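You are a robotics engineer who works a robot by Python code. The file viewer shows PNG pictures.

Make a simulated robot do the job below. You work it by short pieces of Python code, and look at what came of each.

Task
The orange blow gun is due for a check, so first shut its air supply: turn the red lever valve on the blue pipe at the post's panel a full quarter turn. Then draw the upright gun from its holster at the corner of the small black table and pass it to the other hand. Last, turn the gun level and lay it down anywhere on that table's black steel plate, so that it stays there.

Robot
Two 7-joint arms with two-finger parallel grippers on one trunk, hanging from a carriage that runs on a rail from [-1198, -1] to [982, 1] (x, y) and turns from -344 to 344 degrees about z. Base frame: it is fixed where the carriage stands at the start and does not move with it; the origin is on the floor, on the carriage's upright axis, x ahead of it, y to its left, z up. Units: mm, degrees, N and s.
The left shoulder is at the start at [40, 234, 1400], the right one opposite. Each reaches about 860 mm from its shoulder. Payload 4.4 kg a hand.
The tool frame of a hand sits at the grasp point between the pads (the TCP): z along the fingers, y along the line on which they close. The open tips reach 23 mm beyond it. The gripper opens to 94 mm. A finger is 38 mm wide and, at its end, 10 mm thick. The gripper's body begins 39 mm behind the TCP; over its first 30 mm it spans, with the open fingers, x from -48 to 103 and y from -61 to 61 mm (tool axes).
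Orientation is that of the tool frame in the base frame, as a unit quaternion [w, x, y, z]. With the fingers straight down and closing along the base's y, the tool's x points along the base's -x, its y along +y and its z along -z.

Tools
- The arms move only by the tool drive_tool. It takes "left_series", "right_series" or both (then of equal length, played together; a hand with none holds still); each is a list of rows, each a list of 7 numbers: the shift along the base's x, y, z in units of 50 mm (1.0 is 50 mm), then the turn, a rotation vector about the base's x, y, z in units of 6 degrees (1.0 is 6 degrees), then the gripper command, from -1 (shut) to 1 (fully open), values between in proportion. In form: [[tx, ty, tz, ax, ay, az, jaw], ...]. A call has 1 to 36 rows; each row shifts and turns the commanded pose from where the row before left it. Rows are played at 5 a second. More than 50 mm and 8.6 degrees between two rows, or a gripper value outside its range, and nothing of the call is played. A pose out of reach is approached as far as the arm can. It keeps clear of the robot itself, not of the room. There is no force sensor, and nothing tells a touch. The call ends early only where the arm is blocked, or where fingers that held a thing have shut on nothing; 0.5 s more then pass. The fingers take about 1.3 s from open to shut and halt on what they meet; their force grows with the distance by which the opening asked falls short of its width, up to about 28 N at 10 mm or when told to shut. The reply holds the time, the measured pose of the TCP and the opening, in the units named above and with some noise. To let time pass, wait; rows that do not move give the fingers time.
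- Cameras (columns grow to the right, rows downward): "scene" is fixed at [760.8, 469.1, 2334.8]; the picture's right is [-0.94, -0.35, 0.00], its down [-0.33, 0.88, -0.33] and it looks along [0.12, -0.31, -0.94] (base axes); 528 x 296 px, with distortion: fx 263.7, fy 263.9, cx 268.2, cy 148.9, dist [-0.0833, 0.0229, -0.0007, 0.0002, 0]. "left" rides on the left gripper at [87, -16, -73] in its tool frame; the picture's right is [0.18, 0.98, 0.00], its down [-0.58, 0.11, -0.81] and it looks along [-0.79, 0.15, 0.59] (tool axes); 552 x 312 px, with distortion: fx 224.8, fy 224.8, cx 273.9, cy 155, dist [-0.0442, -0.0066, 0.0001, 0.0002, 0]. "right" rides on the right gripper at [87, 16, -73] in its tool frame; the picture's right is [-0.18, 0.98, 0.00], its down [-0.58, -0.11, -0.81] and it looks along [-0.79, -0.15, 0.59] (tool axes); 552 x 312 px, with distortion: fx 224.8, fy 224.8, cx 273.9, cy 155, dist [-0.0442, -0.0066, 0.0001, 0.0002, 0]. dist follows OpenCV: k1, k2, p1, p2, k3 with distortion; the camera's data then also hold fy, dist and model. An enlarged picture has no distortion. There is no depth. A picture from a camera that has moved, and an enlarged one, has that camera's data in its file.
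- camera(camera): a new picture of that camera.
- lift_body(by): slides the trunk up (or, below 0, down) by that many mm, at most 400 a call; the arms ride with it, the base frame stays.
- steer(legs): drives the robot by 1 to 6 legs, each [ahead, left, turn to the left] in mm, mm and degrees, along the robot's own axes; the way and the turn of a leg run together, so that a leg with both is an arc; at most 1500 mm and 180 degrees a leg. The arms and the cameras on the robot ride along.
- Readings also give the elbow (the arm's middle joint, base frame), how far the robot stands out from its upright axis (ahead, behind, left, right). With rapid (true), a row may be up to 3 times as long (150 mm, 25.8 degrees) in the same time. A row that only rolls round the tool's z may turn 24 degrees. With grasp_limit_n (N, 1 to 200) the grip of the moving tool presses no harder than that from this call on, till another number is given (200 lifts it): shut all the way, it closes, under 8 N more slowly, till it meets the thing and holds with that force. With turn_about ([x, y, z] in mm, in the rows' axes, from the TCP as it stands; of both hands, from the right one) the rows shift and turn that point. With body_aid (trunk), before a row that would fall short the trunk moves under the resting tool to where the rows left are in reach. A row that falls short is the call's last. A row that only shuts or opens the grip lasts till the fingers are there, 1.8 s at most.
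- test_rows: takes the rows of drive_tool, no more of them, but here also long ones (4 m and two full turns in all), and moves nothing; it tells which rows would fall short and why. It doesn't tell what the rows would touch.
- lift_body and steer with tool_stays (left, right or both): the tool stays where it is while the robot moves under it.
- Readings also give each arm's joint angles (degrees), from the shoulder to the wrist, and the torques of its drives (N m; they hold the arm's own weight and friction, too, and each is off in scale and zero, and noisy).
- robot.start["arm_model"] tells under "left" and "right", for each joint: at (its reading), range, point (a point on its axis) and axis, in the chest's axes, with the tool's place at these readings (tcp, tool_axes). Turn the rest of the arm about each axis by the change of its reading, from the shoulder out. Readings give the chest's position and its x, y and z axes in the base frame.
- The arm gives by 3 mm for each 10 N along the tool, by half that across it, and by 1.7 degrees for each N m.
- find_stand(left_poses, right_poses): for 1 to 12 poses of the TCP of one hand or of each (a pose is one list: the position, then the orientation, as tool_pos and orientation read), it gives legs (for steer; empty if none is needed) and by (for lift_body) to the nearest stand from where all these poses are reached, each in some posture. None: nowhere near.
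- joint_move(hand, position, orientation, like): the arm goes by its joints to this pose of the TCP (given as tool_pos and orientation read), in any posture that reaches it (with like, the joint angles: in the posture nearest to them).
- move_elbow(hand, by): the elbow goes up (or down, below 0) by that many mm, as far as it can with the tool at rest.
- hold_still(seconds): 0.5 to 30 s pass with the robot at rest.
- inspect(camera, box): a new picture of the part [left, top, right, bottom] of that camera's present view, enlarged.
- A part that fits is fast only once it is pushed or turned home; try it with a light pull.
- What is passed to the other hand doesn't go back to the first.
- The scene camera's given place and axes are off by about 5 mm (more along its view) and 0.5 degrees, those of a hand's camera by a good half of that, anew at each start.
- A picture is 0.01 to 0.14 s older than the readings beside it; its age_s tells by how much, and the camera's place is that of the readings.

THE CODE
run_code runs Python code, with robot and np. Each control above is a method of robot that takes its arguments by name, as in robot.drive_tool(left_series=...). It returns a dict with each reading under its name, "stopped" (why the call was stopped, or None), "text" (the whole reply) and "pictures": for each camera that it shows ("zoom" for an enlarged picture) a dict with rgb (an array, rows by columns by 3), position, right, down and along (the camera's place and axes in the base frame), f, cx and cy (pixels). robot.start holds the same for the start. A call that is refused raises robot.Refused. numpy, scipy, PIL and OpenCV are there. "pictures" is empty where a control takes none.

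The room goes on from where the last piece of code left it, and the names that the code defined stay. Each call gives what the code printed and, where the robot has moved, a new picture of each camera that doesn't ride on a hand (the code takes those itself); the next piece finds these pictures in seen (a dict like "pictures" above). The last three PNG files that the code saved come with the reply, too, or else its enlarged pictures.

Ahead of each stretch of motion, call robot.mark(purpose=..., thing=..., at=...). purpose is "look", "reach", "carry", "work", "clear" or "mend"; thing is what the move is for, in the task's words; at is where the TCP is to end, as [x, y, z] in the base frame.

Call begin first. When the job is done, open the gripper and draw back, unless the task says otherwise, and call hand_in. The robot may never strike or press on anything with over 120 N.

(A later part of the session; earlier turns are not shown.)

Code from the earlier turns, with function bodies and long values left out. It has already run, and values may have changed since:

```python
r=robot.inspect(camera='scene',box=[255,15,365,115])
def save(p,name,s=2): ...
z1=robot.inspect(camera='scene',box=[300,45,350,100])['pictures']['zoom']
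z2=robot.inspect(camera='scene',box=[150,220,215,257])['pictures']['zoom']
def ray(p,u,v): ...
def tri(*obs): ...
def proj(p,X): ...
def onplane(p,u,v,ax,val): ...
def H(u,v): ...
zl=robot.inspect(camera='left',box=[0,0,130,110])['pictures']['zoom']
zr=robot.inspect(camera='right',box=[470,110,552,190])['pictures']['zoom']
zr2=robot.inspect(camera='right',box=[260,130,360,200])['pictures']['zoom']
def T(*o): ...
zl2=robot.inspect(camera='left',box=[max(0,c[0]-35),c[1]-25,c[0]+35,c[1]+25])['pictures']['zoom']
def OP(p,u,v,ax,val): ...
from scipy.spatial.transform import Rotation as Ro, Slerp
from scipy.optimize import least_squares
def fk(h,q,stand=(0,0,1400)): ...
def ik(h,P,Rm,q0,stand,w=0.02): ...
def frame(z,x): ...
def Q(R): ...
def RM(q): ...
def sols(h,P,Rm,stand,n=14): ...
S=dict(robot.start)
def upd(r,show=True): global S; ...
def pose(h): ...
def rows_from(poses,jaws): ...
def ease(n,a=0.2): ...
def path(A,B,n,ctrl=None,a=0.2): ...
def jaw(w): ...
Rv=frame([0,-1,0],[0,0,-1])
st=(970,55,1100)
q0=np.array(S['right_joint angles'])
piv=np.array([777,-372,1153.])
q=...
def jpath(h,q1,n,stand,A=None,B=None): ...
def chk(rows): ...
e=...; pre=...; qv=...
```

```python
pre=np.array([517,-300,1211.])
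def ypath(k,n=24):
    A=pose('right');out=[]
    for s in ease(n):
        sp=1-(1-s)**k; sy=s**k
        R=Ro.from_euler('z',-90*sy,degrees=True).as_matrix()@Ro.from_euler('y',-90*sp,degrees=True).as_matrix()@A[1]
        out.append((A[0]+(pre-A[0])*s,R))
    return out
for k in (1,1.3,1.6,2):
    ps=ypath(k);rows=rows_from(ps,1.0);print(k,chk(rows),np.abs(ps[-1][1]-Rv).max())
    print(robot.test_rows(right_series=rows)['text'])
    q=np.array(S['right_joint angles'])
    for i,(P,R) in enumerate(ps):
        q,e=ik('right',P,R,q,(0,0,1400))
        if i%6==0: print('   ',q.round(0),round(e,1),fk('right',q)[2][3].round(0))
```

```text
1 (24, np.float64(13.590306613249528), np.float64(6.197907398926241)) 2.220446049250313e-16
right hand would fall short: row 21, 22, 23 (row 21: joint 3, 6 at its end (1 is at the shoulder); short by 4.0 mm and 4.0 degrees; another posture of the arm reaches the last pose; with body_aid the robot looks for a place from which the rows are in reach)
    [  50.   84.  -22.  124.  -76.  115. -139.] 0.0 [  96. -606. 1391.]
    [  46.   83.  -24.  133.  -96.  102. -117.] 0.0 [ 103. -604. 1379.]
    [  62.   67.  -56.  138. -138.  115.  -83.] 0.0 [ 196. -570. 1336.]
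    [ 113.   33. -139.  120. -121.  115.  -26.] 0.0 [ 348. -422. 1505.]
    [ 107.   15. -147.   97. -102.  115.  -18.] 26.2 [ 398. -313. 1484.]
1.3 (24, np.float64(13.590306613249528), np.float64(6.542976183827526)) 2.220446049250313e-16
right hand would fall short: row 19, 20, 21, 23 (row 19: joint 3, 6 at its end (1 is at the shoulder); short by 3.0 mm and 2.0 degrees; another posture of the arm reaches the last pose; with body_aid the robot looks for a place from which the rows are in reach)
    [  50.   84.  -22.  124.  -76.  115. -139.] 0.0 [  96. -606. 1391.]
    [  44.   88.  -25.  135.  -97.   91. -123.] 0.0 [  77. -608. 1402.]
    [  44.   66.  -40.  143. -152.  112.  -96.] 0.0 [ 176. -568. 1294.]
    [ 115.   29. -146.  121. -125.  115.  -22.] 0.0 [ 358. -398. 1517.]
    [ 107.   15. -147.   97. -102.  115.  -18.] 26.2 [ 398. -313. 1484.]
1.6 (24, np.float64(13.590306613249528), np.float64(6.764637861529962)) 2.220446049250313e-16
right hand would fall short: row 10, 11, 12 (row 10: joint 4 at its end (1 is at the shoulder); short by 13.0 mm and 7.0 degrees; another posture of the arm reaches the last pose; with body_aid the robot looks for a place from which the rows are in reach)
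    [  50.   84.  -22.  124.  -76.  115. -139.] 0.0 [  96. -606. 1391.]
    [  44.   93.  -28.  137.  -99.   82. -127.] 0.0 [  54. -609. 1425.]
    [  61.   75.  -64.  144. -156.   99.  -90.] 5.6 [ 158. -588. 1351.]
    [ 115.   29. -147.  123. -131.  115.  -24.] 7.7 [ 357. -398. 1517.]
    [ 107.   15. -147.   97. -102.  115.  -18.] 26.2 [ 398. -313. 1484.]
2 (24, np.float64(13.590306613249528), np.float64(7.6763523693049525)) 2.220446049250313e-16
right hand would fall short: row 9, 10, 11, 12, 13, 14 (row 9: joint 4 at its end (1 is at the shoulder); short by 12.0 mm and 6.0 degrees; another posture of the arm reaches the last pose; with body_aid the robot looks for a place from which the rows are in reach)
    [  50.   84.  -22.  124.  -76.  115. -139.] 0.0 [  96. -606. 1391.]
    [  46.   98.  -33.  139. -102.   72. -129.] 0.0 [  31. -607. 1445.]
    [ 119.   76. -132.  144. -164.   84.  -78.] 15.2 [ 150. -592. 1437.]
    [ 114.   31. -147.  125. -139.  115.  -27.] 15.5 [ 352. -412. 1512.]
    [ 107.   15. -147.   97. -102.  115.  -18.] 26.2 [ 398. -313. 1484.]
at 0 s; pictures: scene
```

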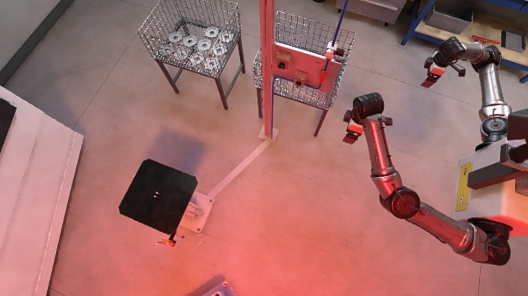

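```python
print('gauge',OP(z1,574,116,0,777.5))
Rv=frame([0,-1,0],[0,0,1])
pre=np.array([517,-300,1211.])
qv,e=ik('right',pre,Rv,[26,0,-15,94,-92,-105,-120],(0,0,1400));print(qv,e)
ps=jpath('right',qv,26,(0,0,1400),B=(pre,Rv));rows=rows_from(ps,1.0);print(chk(rows))
print(robot.test_rows(right_series=rows)['text'])
def sim(h,ps,stand,every=4,q=None):
    q=np.array(S[h+'_joint angles']) if q is None else q
    for i,(P,R) in enumerate(ps):
        q,e=ik(h,P,R,q,stand)
        if i%every==0 or i==len(ps)-1: print('   ',P.round(0),R[:,2].round(2),q.round(0),round(e,1),fk(h,q,stand)[2][3].round(0))
    return q
sim('right',ps,(0,0,1400))
```

```text
gauge [ 777.5 -325.6 1417.2]
[  26.     -0.45  -15.1    94.57  -91.7  -105.02 -120.87] 0.0001902094923841777
(26, np.float64(41.57930339269974), np.float64(11.621777884217995))
every row is in reach
    [ 336. -438. 1373.] [ 0.  0. -1.] [  50.   84.  -22.  124.  -76.  115. -139.] 0.0 [  96. -606. 1391.]
    [ 408. -374. 1362.] [ 0.24  0.34 -0.91] [  46.   75.  -20.  122.  -78.   95. -137.] 0.0 [ 136. -594. 1349.]
    [ 513. -279. 1398.] [ 0.53  0.77 -0.34] [  40.   55.  -12.  116.  -84.   61. -133.] 0.0 [ 205. -537. 1251.]
    [ 579. -259. 1451.] [0.66 0.64 0.39] [  35.   32.   -5.  111.  -93.   30. -130.] 0.0 [ 250. -433. 1159.]
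    [ 609. -303. 1446.] [ 0.65 -0.    0.76] [  33.    1.   11.  106.  -84.   10. -151.] 0.0 [ 269. -245. 1102.]
    [ 592. -342. 1352.] [ 0.45 -0.7   0.56] [  28.   -7.    6.  100. -110.  -39. -119.] 0.0 [ 244. -194. 1087.]
    [ 533. -314. 1233.] [ 0.09 -0.99  0.09] [  26.  -23.   12.   96. -115.  -70. -115.] 0.0 [ 219.  -94. 1101.]
    [ 517. -300. 1211.] [ 0. -1.  0.] [  25.  -23.    9.   95. -113.  -80. -116.] 0.0 [ 213.  -93. 1098.]
at 0 s; pictures: scene
```

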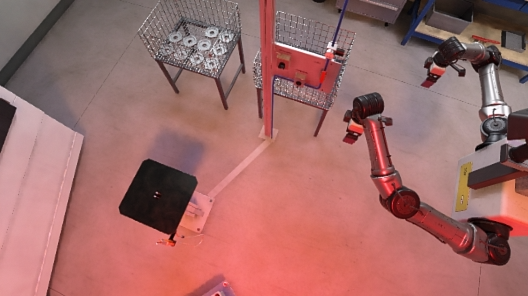

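```python
Rv=frame([0,-1,0],[0,0,-1])
pre=np.array([517,-305,1211.])
def jpath(h,q1,n,stand,A=None,B=None,dip=np.zeros(7),q0=None):
    q0=np.array(S[h+'_joint angles']) if q0 is None else q0;A=A or pose(h);out=[]
    p0,R0_,_=fk(h,q0,stand);p1,R1_,_=fk(h,q1,stand);B=B or (p1,R1_)
    e0=Ro.from_matrix(A[1]@R0_.T).as_rotvec();e1=Ro.from_matrix(B[1]@R1_.T).as_rotvec()
    for s in ease(n):
        p,R,_=fk(h,q0+(q1-q0)*s+np.array(dip)*np.sin(np.pi*s),stand)
        out.append((p+(1-s)*(A[0]-p0)+s*(B[0]-p1),(Ro.from_rotvec((1-s)*e0+s*e1)*Ro.from_matrix(R)).as_matrix()))
    return out
qv,e=ik('right',pre,Rv,[27,3,-18,94,92,106,-120],(0,0,1400));print(qv)
for d in (-50,-70):
    ps=jpath('right',qv,34,(0,0,1400),B=(pre,Rv),dip=[0,0,0,0,0,d,0]);rows=rows_from(ps,1.0);print(chk(rows))
    print(robot.test_rows(right_series=rows)['text'])
    sim('right',ps,(0,0,1400))
```

```text
[  26.64    2.51  -17.54   94.8    91.11  107.68 -120.89]
(34, np.float64(32.51910778968752), np.float64(10.26484812246535))
every row is in reach
    [ 336. -438. 1373.] [ 0.  0. -1.] [  50.   84.  -22.  124.  -76.  115. -139.] 0.0 [  96. -606. 1391.]
    [ 354. -384. 1365.] [-0.02  0.31 -0.95] [  48.   79.  -21.  123.  -66.  105. -138.] 0.0 [ 121. -600. 1367.]
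    [ 373. -287. 1390.] [-0.16  0.82 -0.55] [  43.   66.  -17.  119.  -46.   88. -134.] 0.0 [ 171. -574. 1305.]
    [ 392. -240. 1445.] [-0.3   0.95  0.07] [  40.   53.  -14.  115.  -26.   72. -128.] 0.0 [ 212. -527. 1240.]
    [ 420. -243. 1482.] [-0.33  0.73  0.6 ] [  36.   39.  -12.  111.   -7.   62. -121.] 0.0 [ 239. -467. 1182.]
    [ 453. -271. 1483.] [-0.28  0.28  0.92] [  33.   25.   -9.  107.   12.   60. -116.] 0.0 [ 252. -390. 1131.]
    [ 486. -312. 1438.] [-0.17 -0.29  0.94] [  30.    9.   -4.  103.   31.   63. -111.] 0.0 [ 250. -292. 1094.]
    [ 514. -336. 1335.] [-0.04 -0.82  0.57] [  27.   -9.    4.   98.   50.   68. -111.] 0.0 [ 235. -177. 1084.]
    [ 519. -315. 1232.] [ 0.   -0.99  0.1 ] [  26.  -23.   11.   95.   62.   75. -113.] 0.0 [ 218.  -94. 1100.]
    [ 517. -305. 1211.] [ 0. -1.  0.] [  25.  -23.   10.   95.   67.   79. -116.] 0.0 [ 214.  -93. 1098.]
(34, np.float64(34.26531189274191), np.float64(11.573646576441568))
every row is in reach
    [ 336. -438. 1373.] [ 0.  0. -1.] [  50.   84.  -22.  124.  -76.  115. -139.] 0.0 [  96. -606. 1391.]
    [ 361. -376. 1367.] [ 0.02  0.35 -0.94] [  47.   79.  -20.  123.  -66.  102. -138.] 0.0 [ 121. -599. 1365.]
    [ 395. -273. 1409.] [-0.03  0.9  -0.44] [  42.   64.  -14.  119.  -48.   78. -132.] 0.0 [ 176. -568. 1294.]
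    [ 432. -237. 1471.] [-0.05  0.97  0.23] [  38.   49.  -11.  115.  -32.   57. -122.] 0.0 [ 219. -513. 1224.]
    [ 475. -242. 1494.] [0.01 0.74 0.68] [  36.   36.   -9.  111.  -18.   44. -113.] 0.0 [ 244. -450. 1169.]
    [ 504. -256. 1484.] [0.04 0.38 0.93] [  33.   21.   -5.  107.   -2.   41. -105.] 0.0 [ 255. -368. 1122.]
    [ 520. -291. 1446.] [ 0.04 -0.16  0.99] [  30.    3.    2.  103.   15.   46. -100.] 0.0 [ 252. -254. 1090.]
    [ 530. -328. 1346.] [ 0.06 -0.77  0.64] [ 29. -19.  15.  98.  34.  54. -99.] 0.0 [ 237. -120. 1101.]
    [ 522. -314. 1234.] [ 0.02 -0.99  0.11] [  26.  -23.   11.   95.   62.   73. -113.] 0.0 [ 218.  -94. 1100.]
    [ 517. -305. 1211.] [ 0. -1.  0.] [  25.  -23.   10.   95.   67.   79. -116.] 0.0 [ 214.  -93. 1098.]
at 0 s; pictures: scene
```

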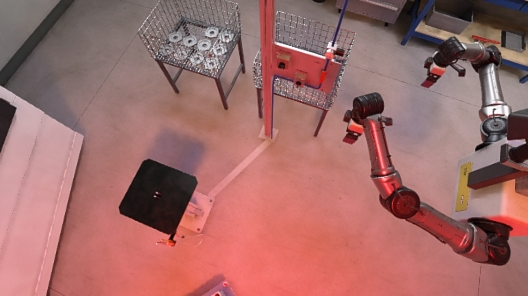

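```python
st=(150,-35,1400)
qL=np.array(S['left_joint angles']);p,R,_=fk('left',qL,st);print(p,R)
pre=np.array([777,-285,1211.])
ps=path((p,R),(pre,Rv),18,ctrl=[[690,-230,1330]]);print(chk(rows_from(ps,1.)))
q=sim('left',ps,st,3)
ps2=[(piv+Ro.from_euler('y',-a,degrees=True).apply([0,0,58]),Ro.from_euler('y',-a,degrees=True).as_matrix()@Rv) for a in range(0,91,10)]
q=sim('left',ps2,st,3,q)
print(fk('right',S['right_joint angles'],st)[0])
```

```text
[ 640.98 -364.22 1450.59] [[-0.82  0.57 -0.  ]
 [ 0.57  0.82  0.  ]
 [ 0.   -0.   -1.  ]]
(18, np.float64(22.0936439893661), np.float64(6.64218616186036))
    [ 641. -364. 1451.] [-0.  0. -1.] [ 100.   -1.  -66.   51.   83. -115.   52.] 0.0 [ 597.  -69. 1479.]
    [ 652. -337. 1424.] [ 0.08 -0.16 -0.98] [  94.   10.  -64.   71.   80. -107.   54.] 0.0 [ 642.  -16. 1441.]
    [ 674. -300. 1377.] [ 0.17 -0.44 -0.88] [ 84.  23. -62.  93.  71. -91.  50.] 0.0 [ 678.   66. 1380.]
    [ 699. -277. 1330.] [ 0.2  -0.69 -0.69] [ 73.  34. -60. 103.  61. -71.  41.] 0.0 [ 683.  138. 1321.]
    [ 727. -269. 1284.] [ 0.17 -0.88 -0.44] [ 62.  39. -58. 103.  58. -44.  25.] 0.0 [ 669.  188. 1270.]
    [ 758. -275. 1237.] [ 0.08 -0.98 -0.16] [ 53.  39. -57.  92.  86. -19. -19.] 0.0 [ 651.  195. 1230.]
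    [ 777. -285. 1211.] [-0. -1.  0.] [ 42.  26. -36.  80. 110. -31. -64.] 0.0 [ 606.  151. 1160.]
    [ 777. -372. 1211.] [ 0. -1.  0.] [ 49.  15. -37.  65. 109. -31. -70.] 0.0 [ 601.   63. 1177.]
    [ 748. -372. 1203.] [ 0. -1.  0.] [ 45.  15. -37.  71. 102. -29. -94.] 0.0 [ 588.   72. 1159.]
    [ 727. -372. 1182.] [ 0. -1.  0.] [  41.   13.  -35.   73.   99.  -28. -124.] 0.0 [ 571.   74. 1139.]
    [ 719. -372. 1153.] [ 0. -1.  0.] [  38.   10.  -32.   72.   99.  -30. -159.] 0.0 [ 550.   68. 1123.]
[ 175.04 -550.41 1372.98]
at 0 s; pictures: none, as the robot has not moved
```

```python
robot.mark(purpose='reach',thing='red lever valve',at=[777,-372,1211])
r=upd(robot.steer(legs=[[200,0,-25]]))
def stand(): return (S['robot x, y, heading'][0],S['robot x, y, heading'][2],S['chest position'][2])
Rv=frame([0,-1,0],[0,0,1])
pre=np.array([777,-300,1211.])
qv,e=ik('left',pre,Rv,[50,15,-45,75,110,-35,110],stand());print(qv,e)
A=pose('left');print(np.degrees(Ro.from_matrix(Rv@A[1].T).as_rotvec()))
ps=jpath('left',qv,28,stand(),B=(pre,Rv));rows=rows_from(ps,1.);print(chk(rows))
sim('left',ps,stand())
print(robot.test_rows(left_series=rows)['text'])
```

```text
t: 1.9
left_tool_pos: [736.5, -278.7, 1451.3]
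left_orientation: [0.001, 0.221, 0.975, 0.0]
left_width: 94.1
left_joint angles: [100.0, -1.0, -65.4, 50.9, 82.3, -115.2, 52.4]
left_joint torques: [24.51, 1.8, 6.92, 0.47, -0.04, 0.1, -0.05]
left_elbow: [645.2, 5.0, 1476.7]
right_tool_pos: [306.3, -536.3, 1372.8]
right_orientation: [-0.001, 0.223, 0.975, 0.001]
right_width: 94.0
right_joint angles: [50.0, 84.1, -22.0, 124.6, -76.4, 115.2, -138.7]
right_joint torques: [9.09, 10.29, 7.2, -1.21, 0.0, 0.17, 0.08]
right_elbow: [17.4, -586.7, 1388.7]
trunk travel left (down, up): [-537.0, 233.0]
robot x, y, heading: [189.2, -0.2, -25.6]
stands out: [666.0, 94.0, 300.0, 680.0]
chest position: [193.1, 0.4, 1400.3]
chest axes: [[0.901, -0.4339, 0.0001], [0.4339, 0.901, 0.0], [-0.0001, 0.0001, 1.0]]
[ 47.01  15.61 -45.92  76.06 108.88 -28.52 115.78] 0.0035770184167549946
[-55.33  87.73  87.58]
(28, np.float64(16.080966268936802), np.float64(6.307071074052857))
    [ 736. -279. 1451.] [ 0. -0. -1.] [ 100.   -1.  -66.   50.   82. -115.   52.] 0.0 [ 641.    4. 1479.]
    [ 738. -295. 1418.] [-0.08 -0.13 -0.99] [  95.    0.  -63.   52.   83. -108.   57.] 0.0 [ 650.    9. 1448.]
    [ 736. -322. 1363.] [-0.23 -0.38 -0.9 ] [ 85.   2. -57.  57.  85. -96.  68.] 0.0 [ 660.   21. 1387.]
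    [ 733. -339. 1321.] [-0.33 -0.6  -0.73] [ 75.   4. -51.  61.  87. -83.  79.] 0.0 [ 659.   36. 1324.]
    [ 736. -345. 1288.] [-0.36 -0.79 -0.51] [ 65.   5. -45.  65.  89. -71.  90.] 0.0 [ 647.   54. 1263.]
    [ 747. -338. 1259.] [-0.28 -0.92 -0.27] [ 55.   6. -38.  70.  91. -58. 101.] 0.0 [ 626.   75. 1206.]
    [ 766. -317. 1229.] [-0.11 -0.99 -0.08] [ 45.   7. -32.  74.  92. -47. 113.] 0.0 [ 595.   97. 1156.]
    [ 777. -300. 1211.] [ 0. -1.  0.] [ 40.   7. -29.  76.  92. -40. 120.] 0.0 [ 577.  109. 1134.]
every row is in reach
at 2 s; pictures: scene
```

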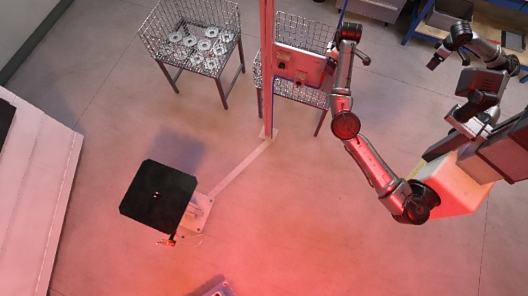

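```python
ps=path(pose('left'),(pre,Rv),21,ctrl=[[745,-262,1290]]);rows=rows_from(ps,np.linspace(1,jaw(50),21));print(chk(rows))
t=robot.test_rows(left_series=rows)['text'];print(t)
if t.startswith('every'):
    r=upd(robot.drive_tool(left_series=rows))
    L1=robot.camera(camera='left')['pictures']['left'];save(L1,'a.png')
    c=proj(L1,[777,-380,1190]);print(c)
    L1z=robot.inspect(camera='left',box=[c[0]-70,max(0,c[1]-50),c[0]+70,c[1]+50])['pictures']['zoom'];save(L1z,'b.png')
```

```text
(21, np.float64(16.69405978350671), np.float64(7.537871650621982))
every row is in reach
t: 6.9
left_tool_pos: [776.0, -300.7, 1209.3]
left_orientation: [0.501, 0.497, -0.5, 0.503]
left_width: 49.2
left_joint angles: [47.0, 16.1, -46.9, 76.8, 109.8, -27.3, 115.3]
left_joint torques: [21.89, 0.29, 6.96, 6.0, 0.36, 0.48, -0.08]
left_elbow: [622.9, 145.9, 1165.7]
right_tool_pos: [306.4, -536.1, 1372.6]
right_orientation: [-0.001, 0.223, 0.975, 0.001]
right_width: 94.0
right_joint angles: [50.0, 84.1, -22.0, 124.7, -76.4, 115.1, -138.7]
right_joint torques: [8.42, 11.3, 7.11, -1.27, -0.02, 0.1, 0.1]
right_elbow: [17.4, -586.7, 1388.7]
left joints allow a turn about the tool's z of: [290.0, -90.0]
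trunk travel left (down, up): [-537.0, 233.0]
robot x, y, heading: [191.9, 1.3, -25.5]
stands out: [698.0, 94.0, 400.0, 680.0]
chest position: [193.5, 0.6, 1400.4]
chest axes: [[0.9008, -0.4343, -0.0001], [0.4343, 0.9008, 0.0], [0.0001, -0.0001, 1.0]]
[269.67  80.7 ]
at 7 s; pictures: scene, a.png, b.png
```

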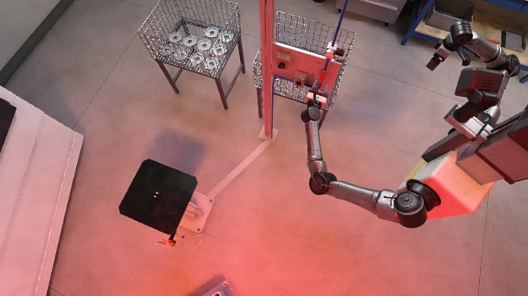

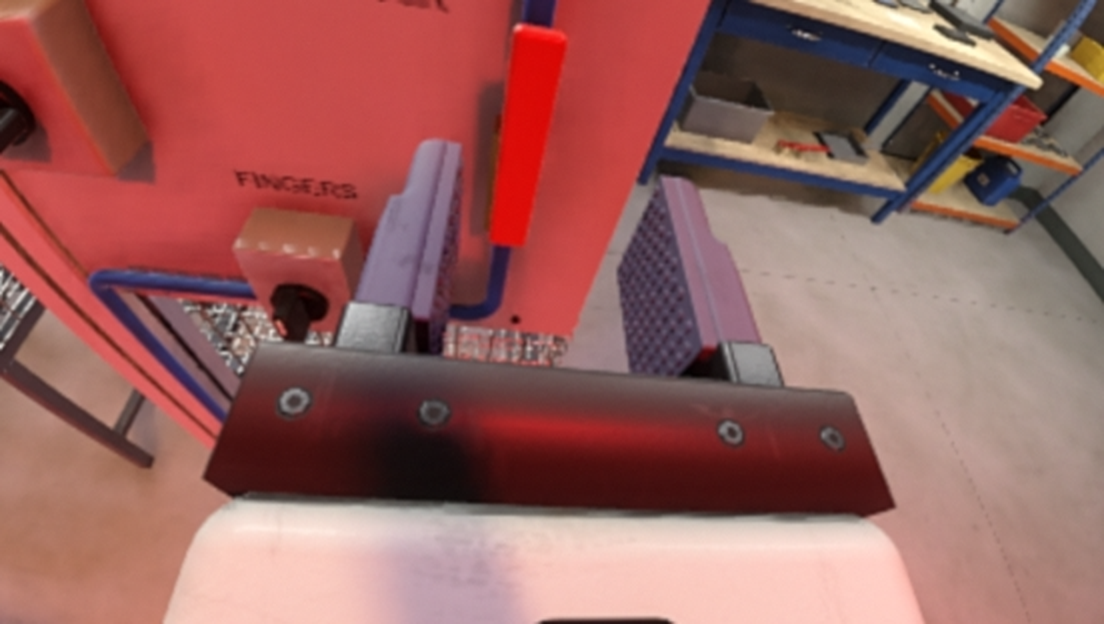

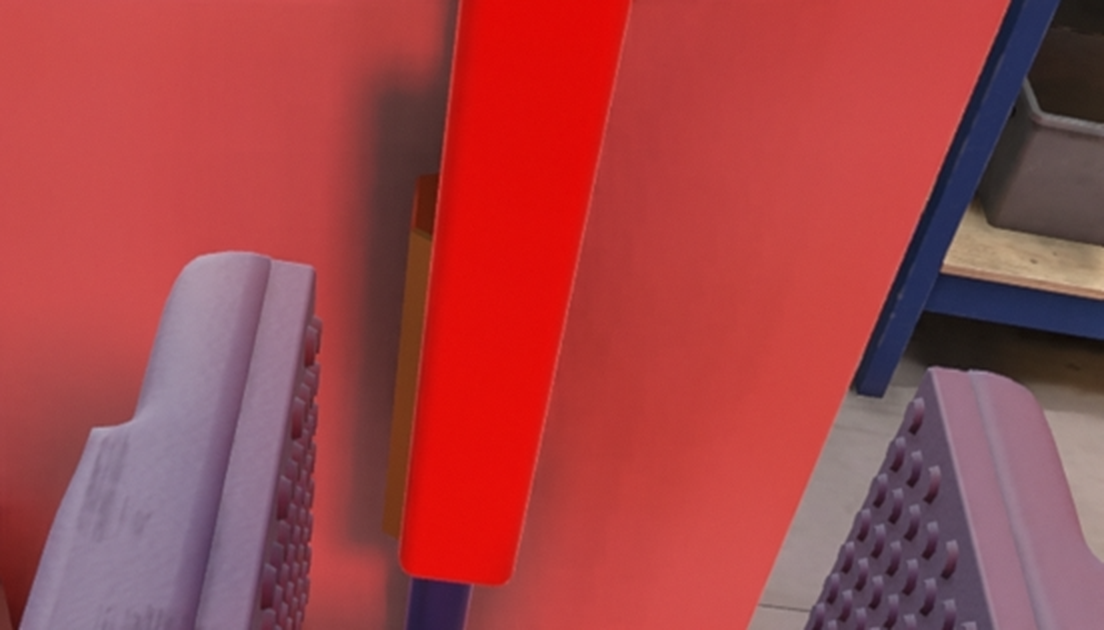

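```python
print(T((L1,564,37),(zl2,343,507)),T((L1,515,31),(zl2,441,596)))
print(T((L1z,512,583),(zl2,762,195)),T((L1z,402,574),(zl2,817,282)))
print('screw',T((L1,515,319),(zl,618,94)))
for u,v in [(565,37),(514,31),(540,26)]: print(OP(L1,u,v,1,-379))
for u,v in [(514,575),(401,566),(456,581),(632,5),(457,5)]: print(OP(L1z,u,v,1,-379))
print('body',OP(L1z,412,230,1,-407),OP(L1z,385,532,1,-407))
```

```text
(array([ 775.8, -387.9, 1233.3]), [1.4, 1.4]) (array([ 792. , -386.9, 1232.3]), [1.8, 1.8])
(array([ 774.8, -385.4, 1135.9]), [0.1, 0.1]) (array([ 792.6, -388.4, 1132.2]), [0.2, 0.2])
screw (array([ 765. , -446.9,  987.3]), [0.4, 0.4])
[ 777.  -379.  1238.1]
[ 793.2 -379.  1237. ]
[ 785.4 -379.  1239.9]
[ 775.5 -379.  1144.3]
[ 792.9 -379.  1143.1]
[ 784.2 -379.  1141.4]
[ 775.3 -379.  1230.5]
[ 793.5 -379.  1227.2]
body [ 796.5 -407.  1182.4] [ 796.3 -407.  1122.8]
at 7 s; pictures: none, as the robot has not moved
```

```python
P1,Rt1=pose('left')
def toolray(p,u,v,P,R):
    o,d=ray(p,*H(u,v));return R.T@(o-P),R.T@d
for u,v in [(313,265),(930,368)]:
    o,d=toolray(L1z,u,v,P1,Rt1);print(o,o+d*(23-o[2])/d[2],o+d*(19-o[0])/d[0])
for u,v in [(294,401),(433,412),(730,432),(831,438),(258,343),(852,393),(205,478),(894,507),(618,268)]:
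    o,d=toolray(L1,u,v,P1,Rt1);print((u,v),o+d*(-39-o[2])/d[2],o+d*(23-o[2])/d[2],o+d*(30-o[0])/d[0])
z3=robot.inspect(camera='scene',box=[295,62,345,114])['pictures']['zoom'];save(z3,'a.png')
for sx in (-19,19):
    for sy in(-24.6,24.6): print(sx,sy,proj(z3,P1+Rt1@[sx,sy,23])*2+.5)
```

```text
[ 88.23 -17.57 -74.  ] [ 21.28 -26.58  23.  ] [ 19.   -26.89  26.3 ]
[ 88.23 -17.57 -74.  ] [21.14 25.14 23.  ] [19.   26.5  26.09]
(294, 401) [  3.79 -50.26 -39.  ] [-145.8  -108.17   23.  ] [ 30.   -40.11 -49.87]
(433, 412) [  4.21 -24.45 -39.  ] [-144.63  -36.65   23.  ] [ 30.   -22.34 -49.74]
(730, 432) [  5.25  37.36 -39.  ] [-141.75  134.66   23.  ] [ 30.    20.98 -49.44]
(831, 438) [  5.46  62.3  -39.  ] [-141.16  203.76   23.  ] [ 30.    38.62 -49.38]
(258, 343) [ 24.68 -50.14 -39.  ] [ -87.89 -107.83   23.  ] [ 30.   -47.41 -41.93]
(852, 393) [ 26.5   50.13 -39.  ] [-82.86 170.03  23.  ] [ 30.    46.29 -40.99]
(205, 478) [-60.43 -92.71 -39.  ] [-323.76 -225.82   23.  ] [ 30.   -47.   -60.29]
(894, 507) [-54.63 137.59 -39.  ] [-307.68  412.42   23.  ] [ 30.    45.68 -59.73]
(618, 268) [ 50.9   -2.31 -39.  ] [-15.22  24.71  23.  ] [ 30.     6.23 -19.4 ]
-19 -24.6 [474.41 251.36]
-19 24.6 [578.54 284.5 ]
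19 -24.6 [489.27 203.07]
19 24.6 [596.37 236.92]
at 7 s; pictures: a.png
```

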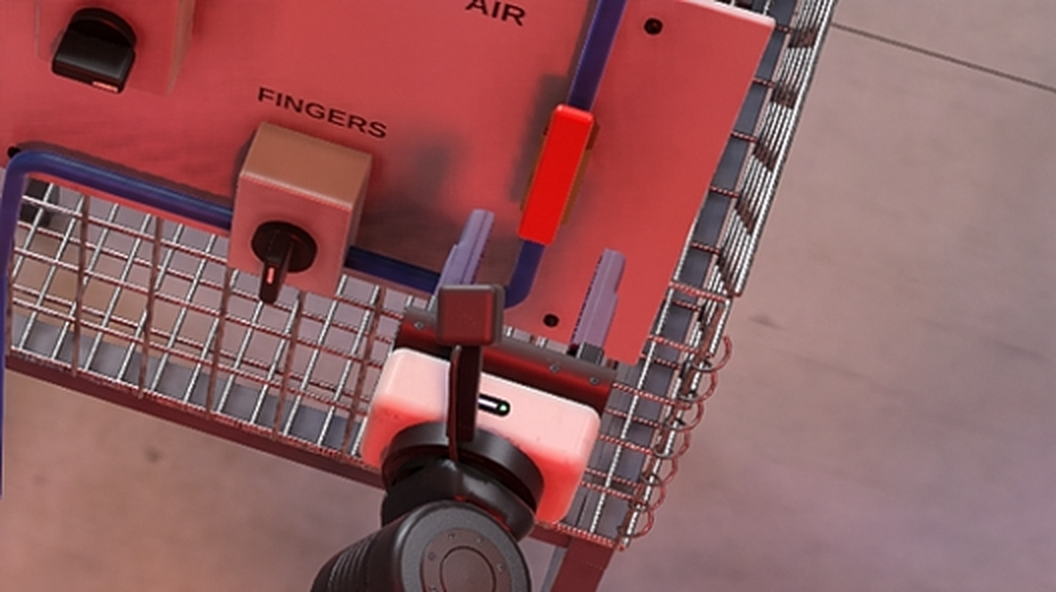

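```python
def avgcam(h,n=6):
    rs=[robot.camera(camera=h) for i in range(n)]
    ps=[r['pictures'][h] for r in rs]
    out={k:np.mean([p[k] for p in ps],0) for k in ('position','right','down','along')}
    print('cam sd',np.std([p['position'] for p in ps],0),np.std([p['along'] for p in ps],0)*57.3, list(rs[0].keys()))
    return out
a=avgcam('left');print(a['position'],L1['position'],L1z['position'])
OBS=[] # name,cam,pic,u,v (2x pixel coords)
def ob(name,*o):
    for cam,p,u,v in o: OBS.append((name,cam,p,*H(u,v)))
KNOWN={}
def BA(show=None):
    names=sorted({o[0] for o in OBS});cams=['scene','left','right']
    X0=[]
    for n in names:
        X0.append(KNOWN[n][0] if n in KNOWN else tri(*[o[2:] for o in OBS if o[0]==n])[0])
    pre_=[]
    for n,cam,p,u,v in OBS:
        o,d=ray(p,u,v);C=np.c_[p['right'],p['down'],p['along']];pre_.append((names.index(n),cams.index(cam),o,C,C.T@d))
    def f(x):
        res=[];E=x[:18].reshape(3,6);X=x[18:].reshape(-1,3)
        Rs=[Ro.from_rotvec(np.radians(e[3:])).as_matrix() for e in E]
        for i,c,o,C,dc in pre_:
            oo=o+C@E[c,:3];d=C@Rs[c]@dc;w=X[i]-oo;res+=list(np.cross(w,d)/(0.5+np.linalg.norm(w)*0.0008))
        res+=list(E[0]/[4,4,7,.4,.4,.4])+list(E[1]/[2,2,2,.25,.25,.25])+list(E[2]/[2,2,2,.25,.25,.25])
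        for n in KNOWN:
            if n in names: res+=list((X[names.index(n)]-KNOWN[n][0])/KNOWN[n][1])
        return np.array(res)
    s=least_squares(f,np.r_[np.zeros(18),np.ravel(X0)],loss='soft_l1')
    global CE;CE=dict(zip(cams,s.x[:18].reshape(3,6)));print(CE,'cost',s.cost)
    X=dict(zip(names,s.x[18:].reshape(-1,3)))
    for n in names:
        if show is None or n.startswith(show): print(n,X[n].round(1))
    return X
s_,l_,r_='scene','left','right'
ob('screw top',(s_,z1,591,209),(l_,zl,147,382))
ob('screw bot',(s_,z1,495,485),(l_,zl,618,94),(r_,zr2,469,52),(l_,L1,515,319))
ob('lev t-',(s_,z1,535,292),(l_,zl2,345,508),(l_,L1,564,38))
ob('lev t+',(s_,z1,500,285),(l_,zl2,441,596),(l_,L1,515,32))
ob('lev b-',(s_,z1,494,414),(l_,zl2,762,195),(l_,L1z,510,582),(r_,zr2,690,412))
ob('lev b+',(s_,z1,465,406),(l_,zl2,817,282),(l_,L1z,404,573))
ob('box -',(s_,z1,306,377),(l_,zl,729,443),(l_,L1,344,254))
ob('box +',(s_,z1,203,347),(l_,zl,781,539),(l_,L1,235,246))
ob('gun tip',(s_,z2,129,379),(r_,zr,861,517))
ob('table c1',(s_,z2,323,239),(r_,zr,501,287))
ob('table c2',(s_,z2,425,187),(r_,zr,484,262))
ob('f1',(s_,z3,493,213),(l_,L1z,313,265));KNOWN['f1']=(P1+Rt1@[19,-25.6,23],0.8)
ob('f2',(s_,z3,605,250),(l_,L1z,930,368));KNOWN['f2']=(P1+Rt1@[19,25.6,23],0.8)
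X=BA()
def corr(p,cam):
    C=np.c_[p['right'],p['down'],p['along']];e=CE[cam];C2=C@Ro.from_rotvec(np.radians(e[3:])).as_matrix()
    return {**p,'position':p['position']+C@e[:3],'right':C2[:,0],'down':C2[:,1],'along':C2[:,2]}
xc=np.mean([X[k][0] for k in X if k.startswith('lev')])
for n,u,v in [('body top front',490,338),('body bot front',720,167),('stem base',612,245)]: print(n,OP(corr(zl2,l_),u,v,0,xc))
for n,u,v in [('body front',613,378),('stem bot',648,441),('lever bot',681,411),('lever in',673,440),('lever out',697,440),('pipe f',577,340)]: print(n,OP(corr(zr2,r_),u,v,0,xc))
```

```text
cam sd [0. 0. 0.] [0. 0. 0.] ['stopped', 'text', 'taken', 'pictures']
[ 793.2 -226.1 1297.1] [ 793.2 -226.1 1297.1] [ 793.2 -226.1 1297.1]
{'scene': array([ 0.09, -0.25,  1.45,  0.23, -0.17,  0.05]), 'left': array([-0.13,  1.02,  0.9 , -0.19,  0.21,  0.02]), 'right': array([-0.35,  0.31, -0.17, -0.02, -0.05, -0.05])} cost 8.311490863984515
box + [ 933.2 -401.7 1089.7]
box - [ 874.  -402.  1091.1]
f1 [ 801.8 -323.7 1228.7]
f2 [ 750.1 -323.4 1228.5]
gun tip [1283.5  676.3  965.3]
lev b+ [ 791.2 -379.9 1138.7]
lev b- [ 775.  -379.9 1139.4]
lev t+ [ 792.  -381.9 1233.6]
lev t- [ 776.1 -382.8 1234.5]
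screw bot [ 764.2 -435.1  999.4]
screw top [ 763.  -433.4 1241.7]
table c1 [1322.1  637.5  750.8]
table c2 [1293.1  608.3  749.1]
body top front [ 783.6 -401.5 1179.9]
body bot front [ 783.6 -401.  1120.9]
stem base [ 783.6 -401.7 1149.4]
body front [ 783.6 -400.8 1119.9]
stem bot [ 783.6 -393.1 1142.9]
lever bot [ 783.6 -382.2 1133.7]
lever in [ 783.6 -385.8 1143.3]
lever out [ 783.6 -378.9 1144. ]
pipe f [ 783.6 -410.2 1105. ]
at 7 s; pictures: none, as the robot has not moved
```

```python
G=np.array([783.5,-373,1209.])
ps=path(pose('left'),(G,Rv),7,ctrl=[[783.5,-335,1209]],a=0.3)
rows=rows_from(ps,jaw(50))+[[0,0,0,0,0,0,-1]]
r=upd(robot.drive_tool(left_series=rows))
L2=robot.camera(camera='left')['pictures']['left'];save(L2,'a.png')
```

```text
t: 9.7
left_tool_pos: [782.2, -374.7, 1207.5]
left_orientation: [-0.5, -0.499, 0.502, -0.499]
left_width: 18.0
left_joint angles: [51.8, 4.1, -44.7, 60.1, 110.8, -30.2, 107.5]
left_joint torques: [23.77, -1.3, 6.29, 5.65, 0.34, 0.65, -0.06]
left_elbow: [609.9, 63.5, 1183.0]
right_tool_pos: [306.3, -536.2, 1372.6]
right_orientation: [-0.001, 0.223, 0.975, 0.001]
right_width: 94.0
right_joint angles: [50.0, 84.1, -22.0, 124.7, -76.4, 115.1, -138.7]
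right_joint torques: [8.68, 10.8, 7.29, -0.72, 0.03, 0.14, 0.09]
right_elbow: [17.4, -586.7, 1388.7]
left joints allow a turn about the tool's z of: [280.0, -90.0]
trunk travel left (down, up): [-537.0, 233.0]
robot x, y, heading: [191.8, 1.3, -25.5]
stands out: [722.0, 94.0, 321.0, 680.0]
chest position: [193.4, 0.5, 1400.4]
chest axes: [[0.9007, -0.4343, -0.0002], [0.4343, 0.9007, -0.0001], [0.0002, 0.0, 1.0]]
at 10 s; pictures: scene, a.png
```

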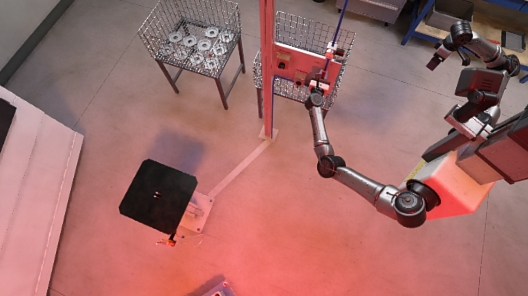

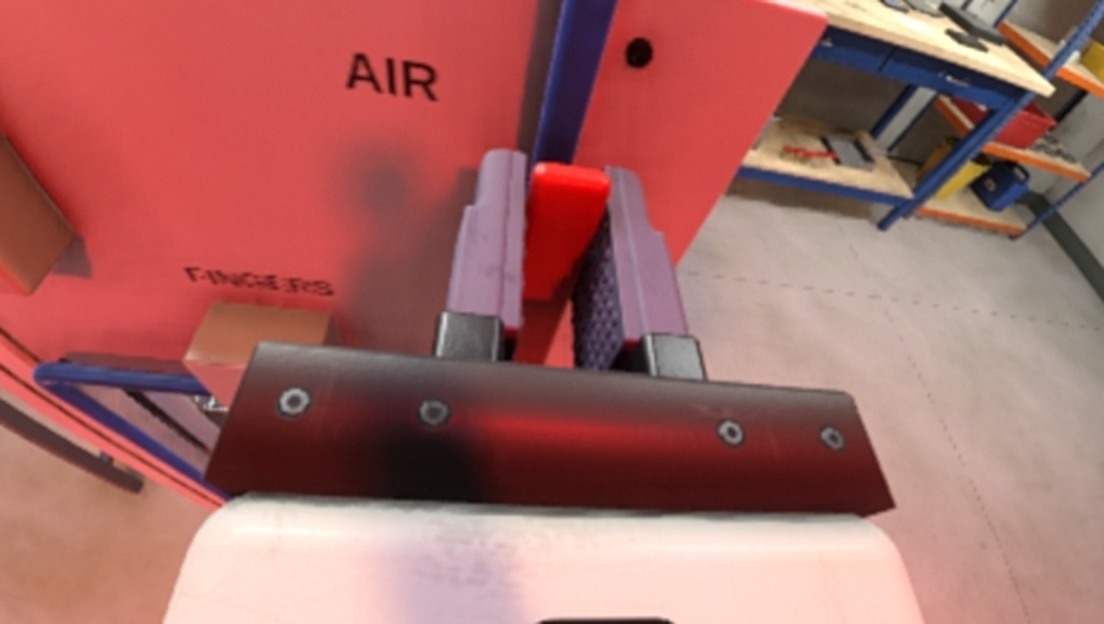

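```python
robot.mark(purpose='work',thing='red lever valve',at=[725,-374,1149])
piv=np.array([783.3,-374.5,1149.])
def vstat():
    P,R=pose('left');ang=np.degrees(np.arctan2(-R[0,0],R[2,0]));d=P-piv
    print('tool ang',round(ang,1),'pos ang',round(np.degrees(np.arctan2(-d[0],d[2])),1),'r',round(np.hypot(d[0],d[2]),1),P,S['left_width'],S['left_joint torques'],S['stopped']);return ang
def turn(angs):
    d=piv-pose('left')[0];d[1]=0
    return upd(robot.drive_tool(left_series=[[0,0,0,0,-a/6,0,-1] for a in angs],turn_about=d.tolist()),False)
vstat()
turn([2,3,3]);a=vstat()
L3=robot.camera(camera='left')['pictures']['left'];save(L3,'a.png')
```

```text
tool ang 0.1 pos ang 1.1 r 58.5 [ 782.2 -374.7 1207.5] 18.0 [23.77, -1.3, 6.29, 5.65, 0.34, 0.65, -0.06] None
tool ang 7.4 pos ang 7.3 r 60.4 [ 775.6 -373.6 1208.9] 18.0 [23.67, -1.03, 7.02, 6.21, 0.21, 0.65, -0.51] None
at 11 s; pictures: scene, a.png
```

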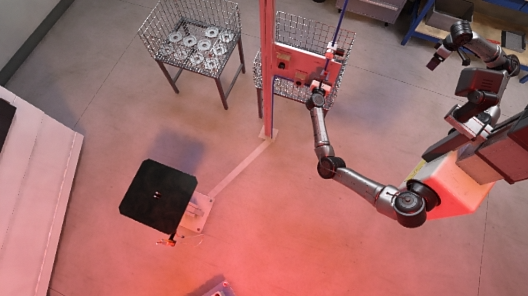

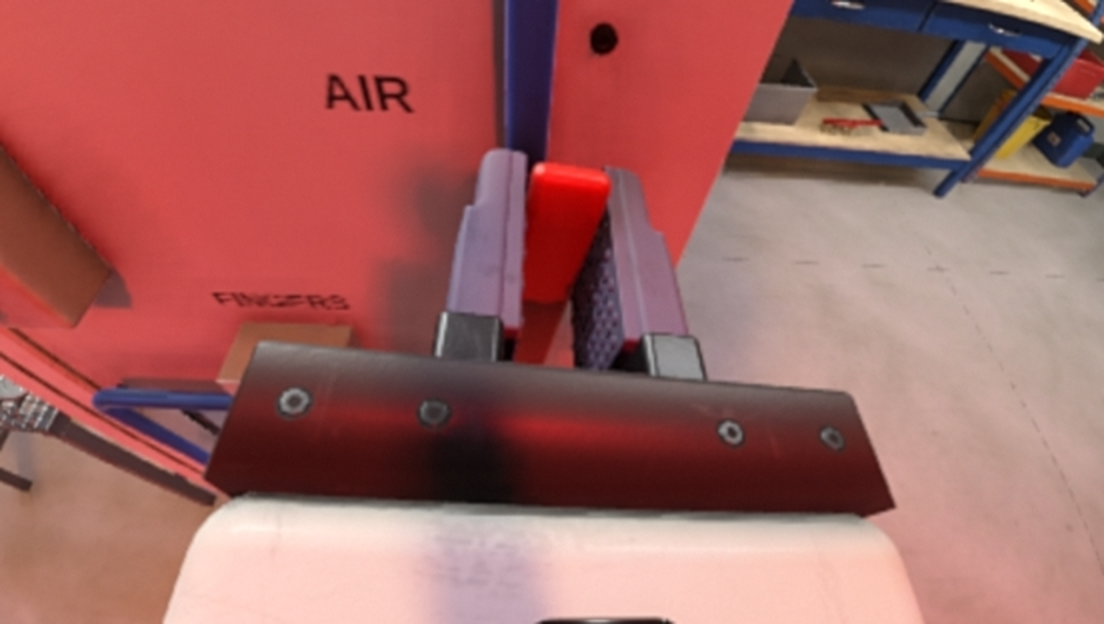

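```python
angs=[3,5]+[6]*11+[4,3,2,1];print(sum(angs))
turn(angs);vstat()
L4=robot.camera(camera='left')['pictures']['left'];save(L4,'a.png')
z4=robot.inspect(camera='scene',box=[305,55,355,107])['pictures']['zoom'];save(z4,'b.png')
```

```text
84
tool ang 90.2 pos ang 90.0 r 59.3 [ 724.  -373.7 1149. ] 18.0 [19.06, -3.38, 3.24, 7.11, -0.49, -0.07, -1.02] None
at 14 s; pictures: scene, a.png, b.png
```

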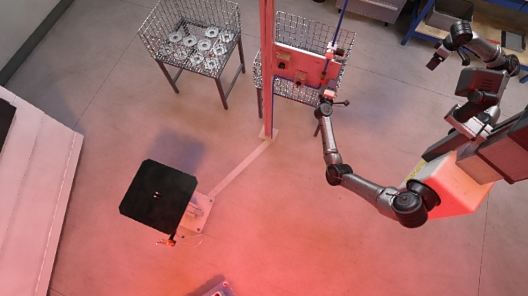

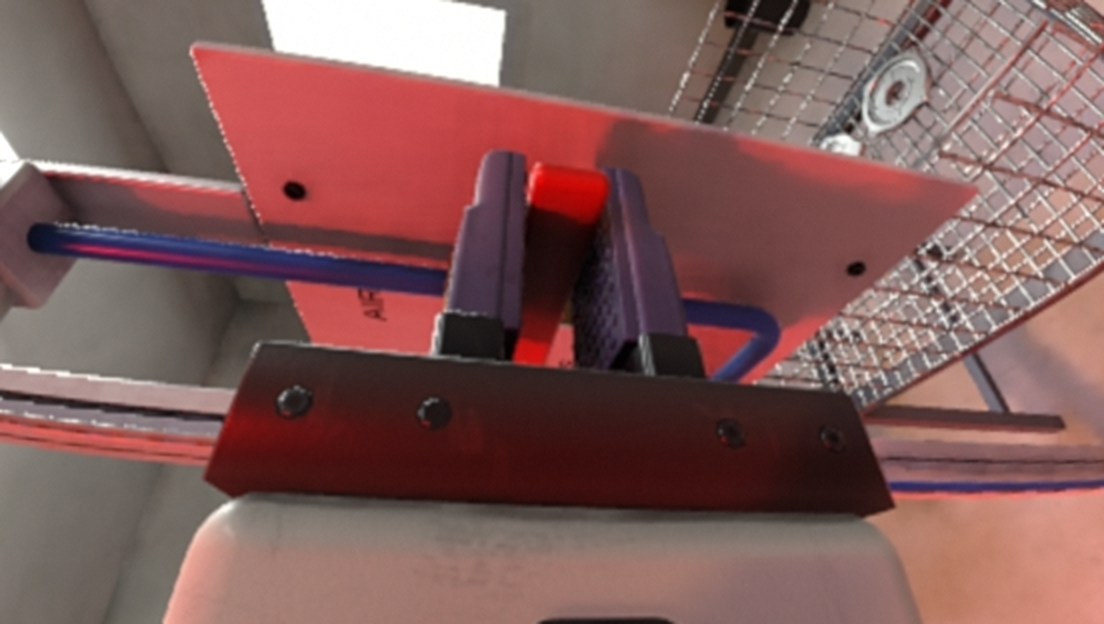

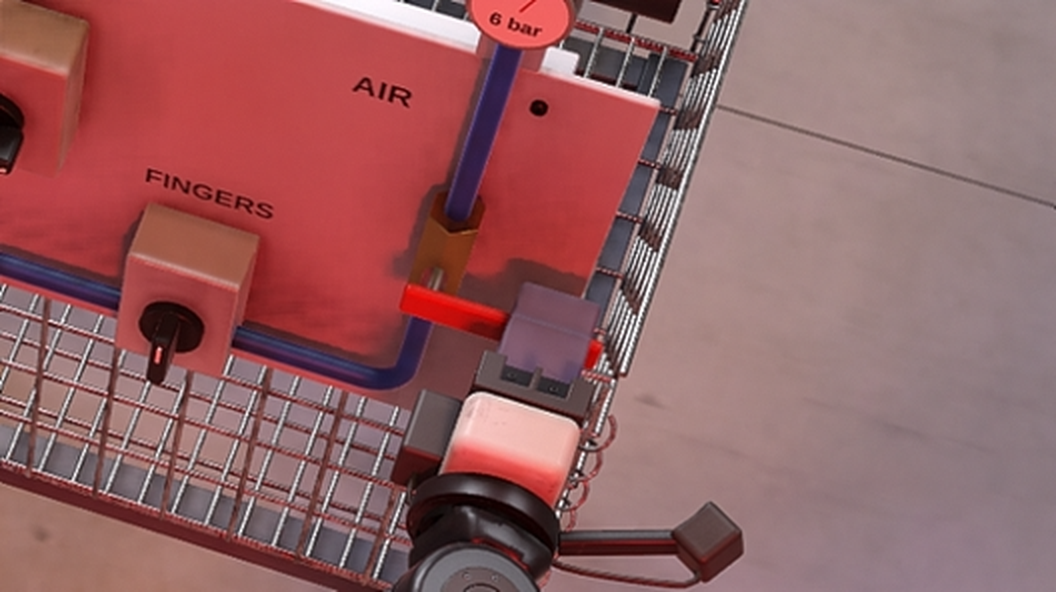

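```python
ST=(972,50,1100)
def carry_pose(Pz,a,b):
    Ra=Ro.from_euler('z',a[1],degrees=True).as_matrix();Rb=Ro.from_euler('z',b[1],degrees=True).as_matrix()
    M=Rb@Ra.T
    return M@(np.array(Pz[0],float)-[a[0],0,a[2]])+[b[0],0,b[2]],M@Pz[1]
RL=frame([1,0,0],[0,0,1]);RR=frame([0,1,0],[0,0,1]);RD=frame([0,0,-1],[1,0,0])
Lpre=carry_pose(([1170,672,830],RL),ST,stand());Rpre=carry_pose(([1280,450,890],RR),ST,stand())
print(Lpre[0],Rpre[0])
psL=path(pose('left'),Lpre,22,ctrl=[[724,-220,1149]]);qL=sim('left',psL,stand(),5)
psR=jpath('right',ik('right',*Rpre,[35,10,-50,105,-70,10,-80],stand())[0],26,stand(),B=Rpre);print(chk(rows_from(psR,1)));qR=sim('right',psR,stand(),5)
psR2=path(pose('right'),Rpre,26);print(chk(rows_from(psR2,1)));qR2=sim('right',psR2,stand(),5)
print('left on');sim('left',[(np.array(p,float),RL) for p in ([1170,672,830],[1235,676,810],[1298,676,805],[1298,676,890],[1280,610,970])],ST,1,qL)
print('right on');q=sim('right',[(np.array(p,float),RR) for p in ([1280,450,890],[1280,520,890],[1284,599,883])],ST,1,qR)
ps=path(([1284,599,883],RR),([1393,365,800],RD),20,ctrl=[[1350,450,950]]);sim('right',ps,ST,2,q)
```

```text
[ 892.07  -23.44 1130.2 ] [ 704.68 -185.52 1190.2 ]
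    [ 724. -374. 1149.] [ 0.01 -1.    0.  ] [ 40.   0. -39.  67.  99. -30.  17.] 0.0 [ 555.   68. 1128.]
    [ 730. -317. 1148.] [ 0.05 -1.    0.03] [ 35.   8. -39.  78. 100. -27.  37.] 0.0 [ 556.  125. 1109.]
    [ 758. -228. 1145.] [ 0.11 -0.99  0.05] [ 30.  19. -36.  87. 106. -26.  59.] 0.0 [ 557.  202. 1101.]
    [ 809. -133. 1139.] [ 0.19 -0.98  0.04] [ 27.  29. -31.  87. 118. -29.  76.] 0.0 [ 559.  267. 1112.]
    [ 879.  -39. 1132.] [ 0.24 -0.97  0.01] [ 28.  36. -26.  79. 129. -37.  90.] 0.0 [ 573.  307. 1138.]
    [ 892.  -23. 1130.] [ 0.25 -0.97  0.  ] [ 29.  37. -26.  76. 131. -39.  93.] 0.0 [ 577.  311. 1143.]
(26, np.float64(34.16768996128538), np.float64(8.089160339942612))
    [ 307. -536. 1373.] [-0.  0. -1.] [  50.   84.  -22.  125.  -76.  115. -138.] 0.0 [  18. -588. 1391.]
    [ 392. -478. 1333.] [ 0.21  0.37 -0.9 ] [  45.   73.  -22.  122.  -71.   97. -132.] 0.0 [  70. -594. 1335.]
    [ 504. -378. 1316.] [ 0.42  0.79 -0.45] [  38.   53.  -23.  118.  -67.   71. -119.] 0.0 [ 154. -563. 1231.]
    [ 599. -304. 1309.] [0.61 0.79 0.03] [  33.   35.  -28.  114.  -73.   44. -100.] 0.0 [ 217. -494. 1150.]
    [ 675. -244. 1263.] [0.84 0.51 0.18] [  26.   16.  -31.  110. -111.   26.  -55.] 0.0 [ 254. -388. 1084.]
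    [ 704. -189. 1195.] [0.96 0.26 0.02] [  12.  -11.  -20.  107. -148.   37.  -33.] 0.0 [ 256. -201. 1048.]
    [ 705. -186. 1190.] [0.97 0.25 0.  ] [  11.  -12.  -20.  107. -150.   38.  -32.] 0.0 [ 255. -190. 1049.]
(26, np.float64(25.18223903418572), np.float64(6.811247846289943))
    [ 307. -536. 1373.] [-0.  0. -1.] [  50.   84.  -22.  125.  -76.  115. -138.] 0.0 [  18. -588. 1391.]
    [ 363. -487. 1347.] [ 0.06  0.26 -0.96] [  51.   74.  -25.  123.  -70.  109. -114.] 0.0 [  74. -597. 1347.]
    [ 452. -408. 1306.] [ 0.27  0.58 -0.77] [ 45.  62. -28. 123. -72.  86. -86.] 0.0 [ 128. -586. 1284.]
    [ 541. -329. 1265.] [ 0.56  0.68 -0.47] [ 36.  48. -31. 123. -89.  60. -60.] 0.0 [ 174. -545. 1203.]
    [ 631. -251. 1224.] [ 0.83  0.53 -0.17] [  25.   24.  -32.  119. -126.   44.  -31.] 0.0 [ 224. -424. 1094.]
    [ 700. -189. 1192.] [ 0.96  0.27 -0.01] [  14.   -4.  -26.  108. -154.   35.  -20.] 0.0 [ 253. -246. 1046.]
    [ 705. -186. 1190.] [ 0.97  0.25 -0.  ] [  14.   -6.  -26.  107. -155.   34.  -20.] 0.0 [ 254. -234. 1047.]
left on
    [1170.  672.  830.] [1. 0. 0.] [ 29.  37. -26.  76. 131. -39.  93.] 0.0 [767. 451. 843.]
    [1235.  676.  810.] [1. 0. 0.] [ 36.  28. -28.  64. 129. -40.  88.] 0.0 [836. 453. 841.]
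    [1298.  676.  805.] [1. 0. 0.] [ 42.  19. -30.  52. 128. -41.  84.] 0.0 [903. 452. 853.]
    [1298.  676.  890.] [1. 0. 0.] [ 46.  26. -36.  65. 124. -33. 100.] 0.0 [874. 481. 880.]
    [1280.  610.  970.] [1. 0. 0.] [ 55.  42. -57.  90. 120. -13. 125.] 0.0 [804. 522. 941.]
right on
    [1280.  450.  890.] [0. 1. 0.] [  11.  -12.  -20.  107. -150.   38.  -32.] 0.0 [1172.   14.  749.]
    [1280.  520.  890.] [0. 1. 0.] [  20.  -16.  -20.   92. -150.   32.  -34.] 0.0 [1184.   68.  774.]
    [1284.  599.  883.] [0. 1. 0.] [  32.  -19.  -21.   71. -145.   21.  -36.] 0.0 [1213.  125.  817.]
    [1284.  599.  883.] [0. 1. 0.] [  32.  -19.  -21.   71. -145.   21.  -36.] 0.0 [1213.  125.  817.]
    [1290.  585.  889.] [ 0.05  1.   -0.06] [  28.  -23.  -15.   77. -156.   29.  -31.] 0.0 [1181.  124.  814.]
    [1303.  556.  898.] [ 0.16  0.97 -0.19] [  26.  -23.  -13.   85. -164.   40.  -18.] 16.4 [1174.  114.  806.]
    [1318.  524.  903.] [ 0.26  0.9  -0.36] [ 107.   -0. -135.   93. -164.   49.  143.] 11.4 [1395.  174. 1187.]
    [1331.  494.  902.] [ 0.31  0.8  -0.52] [ 109.    4. -134.   98. -154.   49.  144.] 0.0 [1411.  156. 1202.]
    [1344.  466.  896.] [ 0.33  0.67 -0.67] [ 112.    5. -135.  100. -138.   46.  141.] 0.0 [1415.  146. 1219.]
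    [1357.  440.  883.] [ 0.31  0.52 -0.8 ] [ 113.    7. -136.  100. -121.   43.  136.] 0.0 [1421.  137. 1226.]
    [1368.  415.  865.] [ 0.26  0.36 -0.9 ] [ 112.    9. -135.   98. -104.   44.  128.] 0.0 [1434.  128. 1217.]
    [1380.  392.  840.] [ 0.16  0.19 -0.97] [ 108.   12. -133.   95.  -90.   47.  121.] 0.0 [1452.  118. 1193.]
    [1389.  373.  814.] [ 0.05  0.06 -1.  ] [ 103.   15. -131.   90.  -80.   51.  115.] 0.0 [1466.  111. 1164.]
    [1393.  365.  800.] [ 0.  0. -1.] [ 101.   16. -131.   88.  -75.   54.  114.] 0.0 [1472.  109. 1149.]
at 14 s; pictures: none, as the robot has not moved
```

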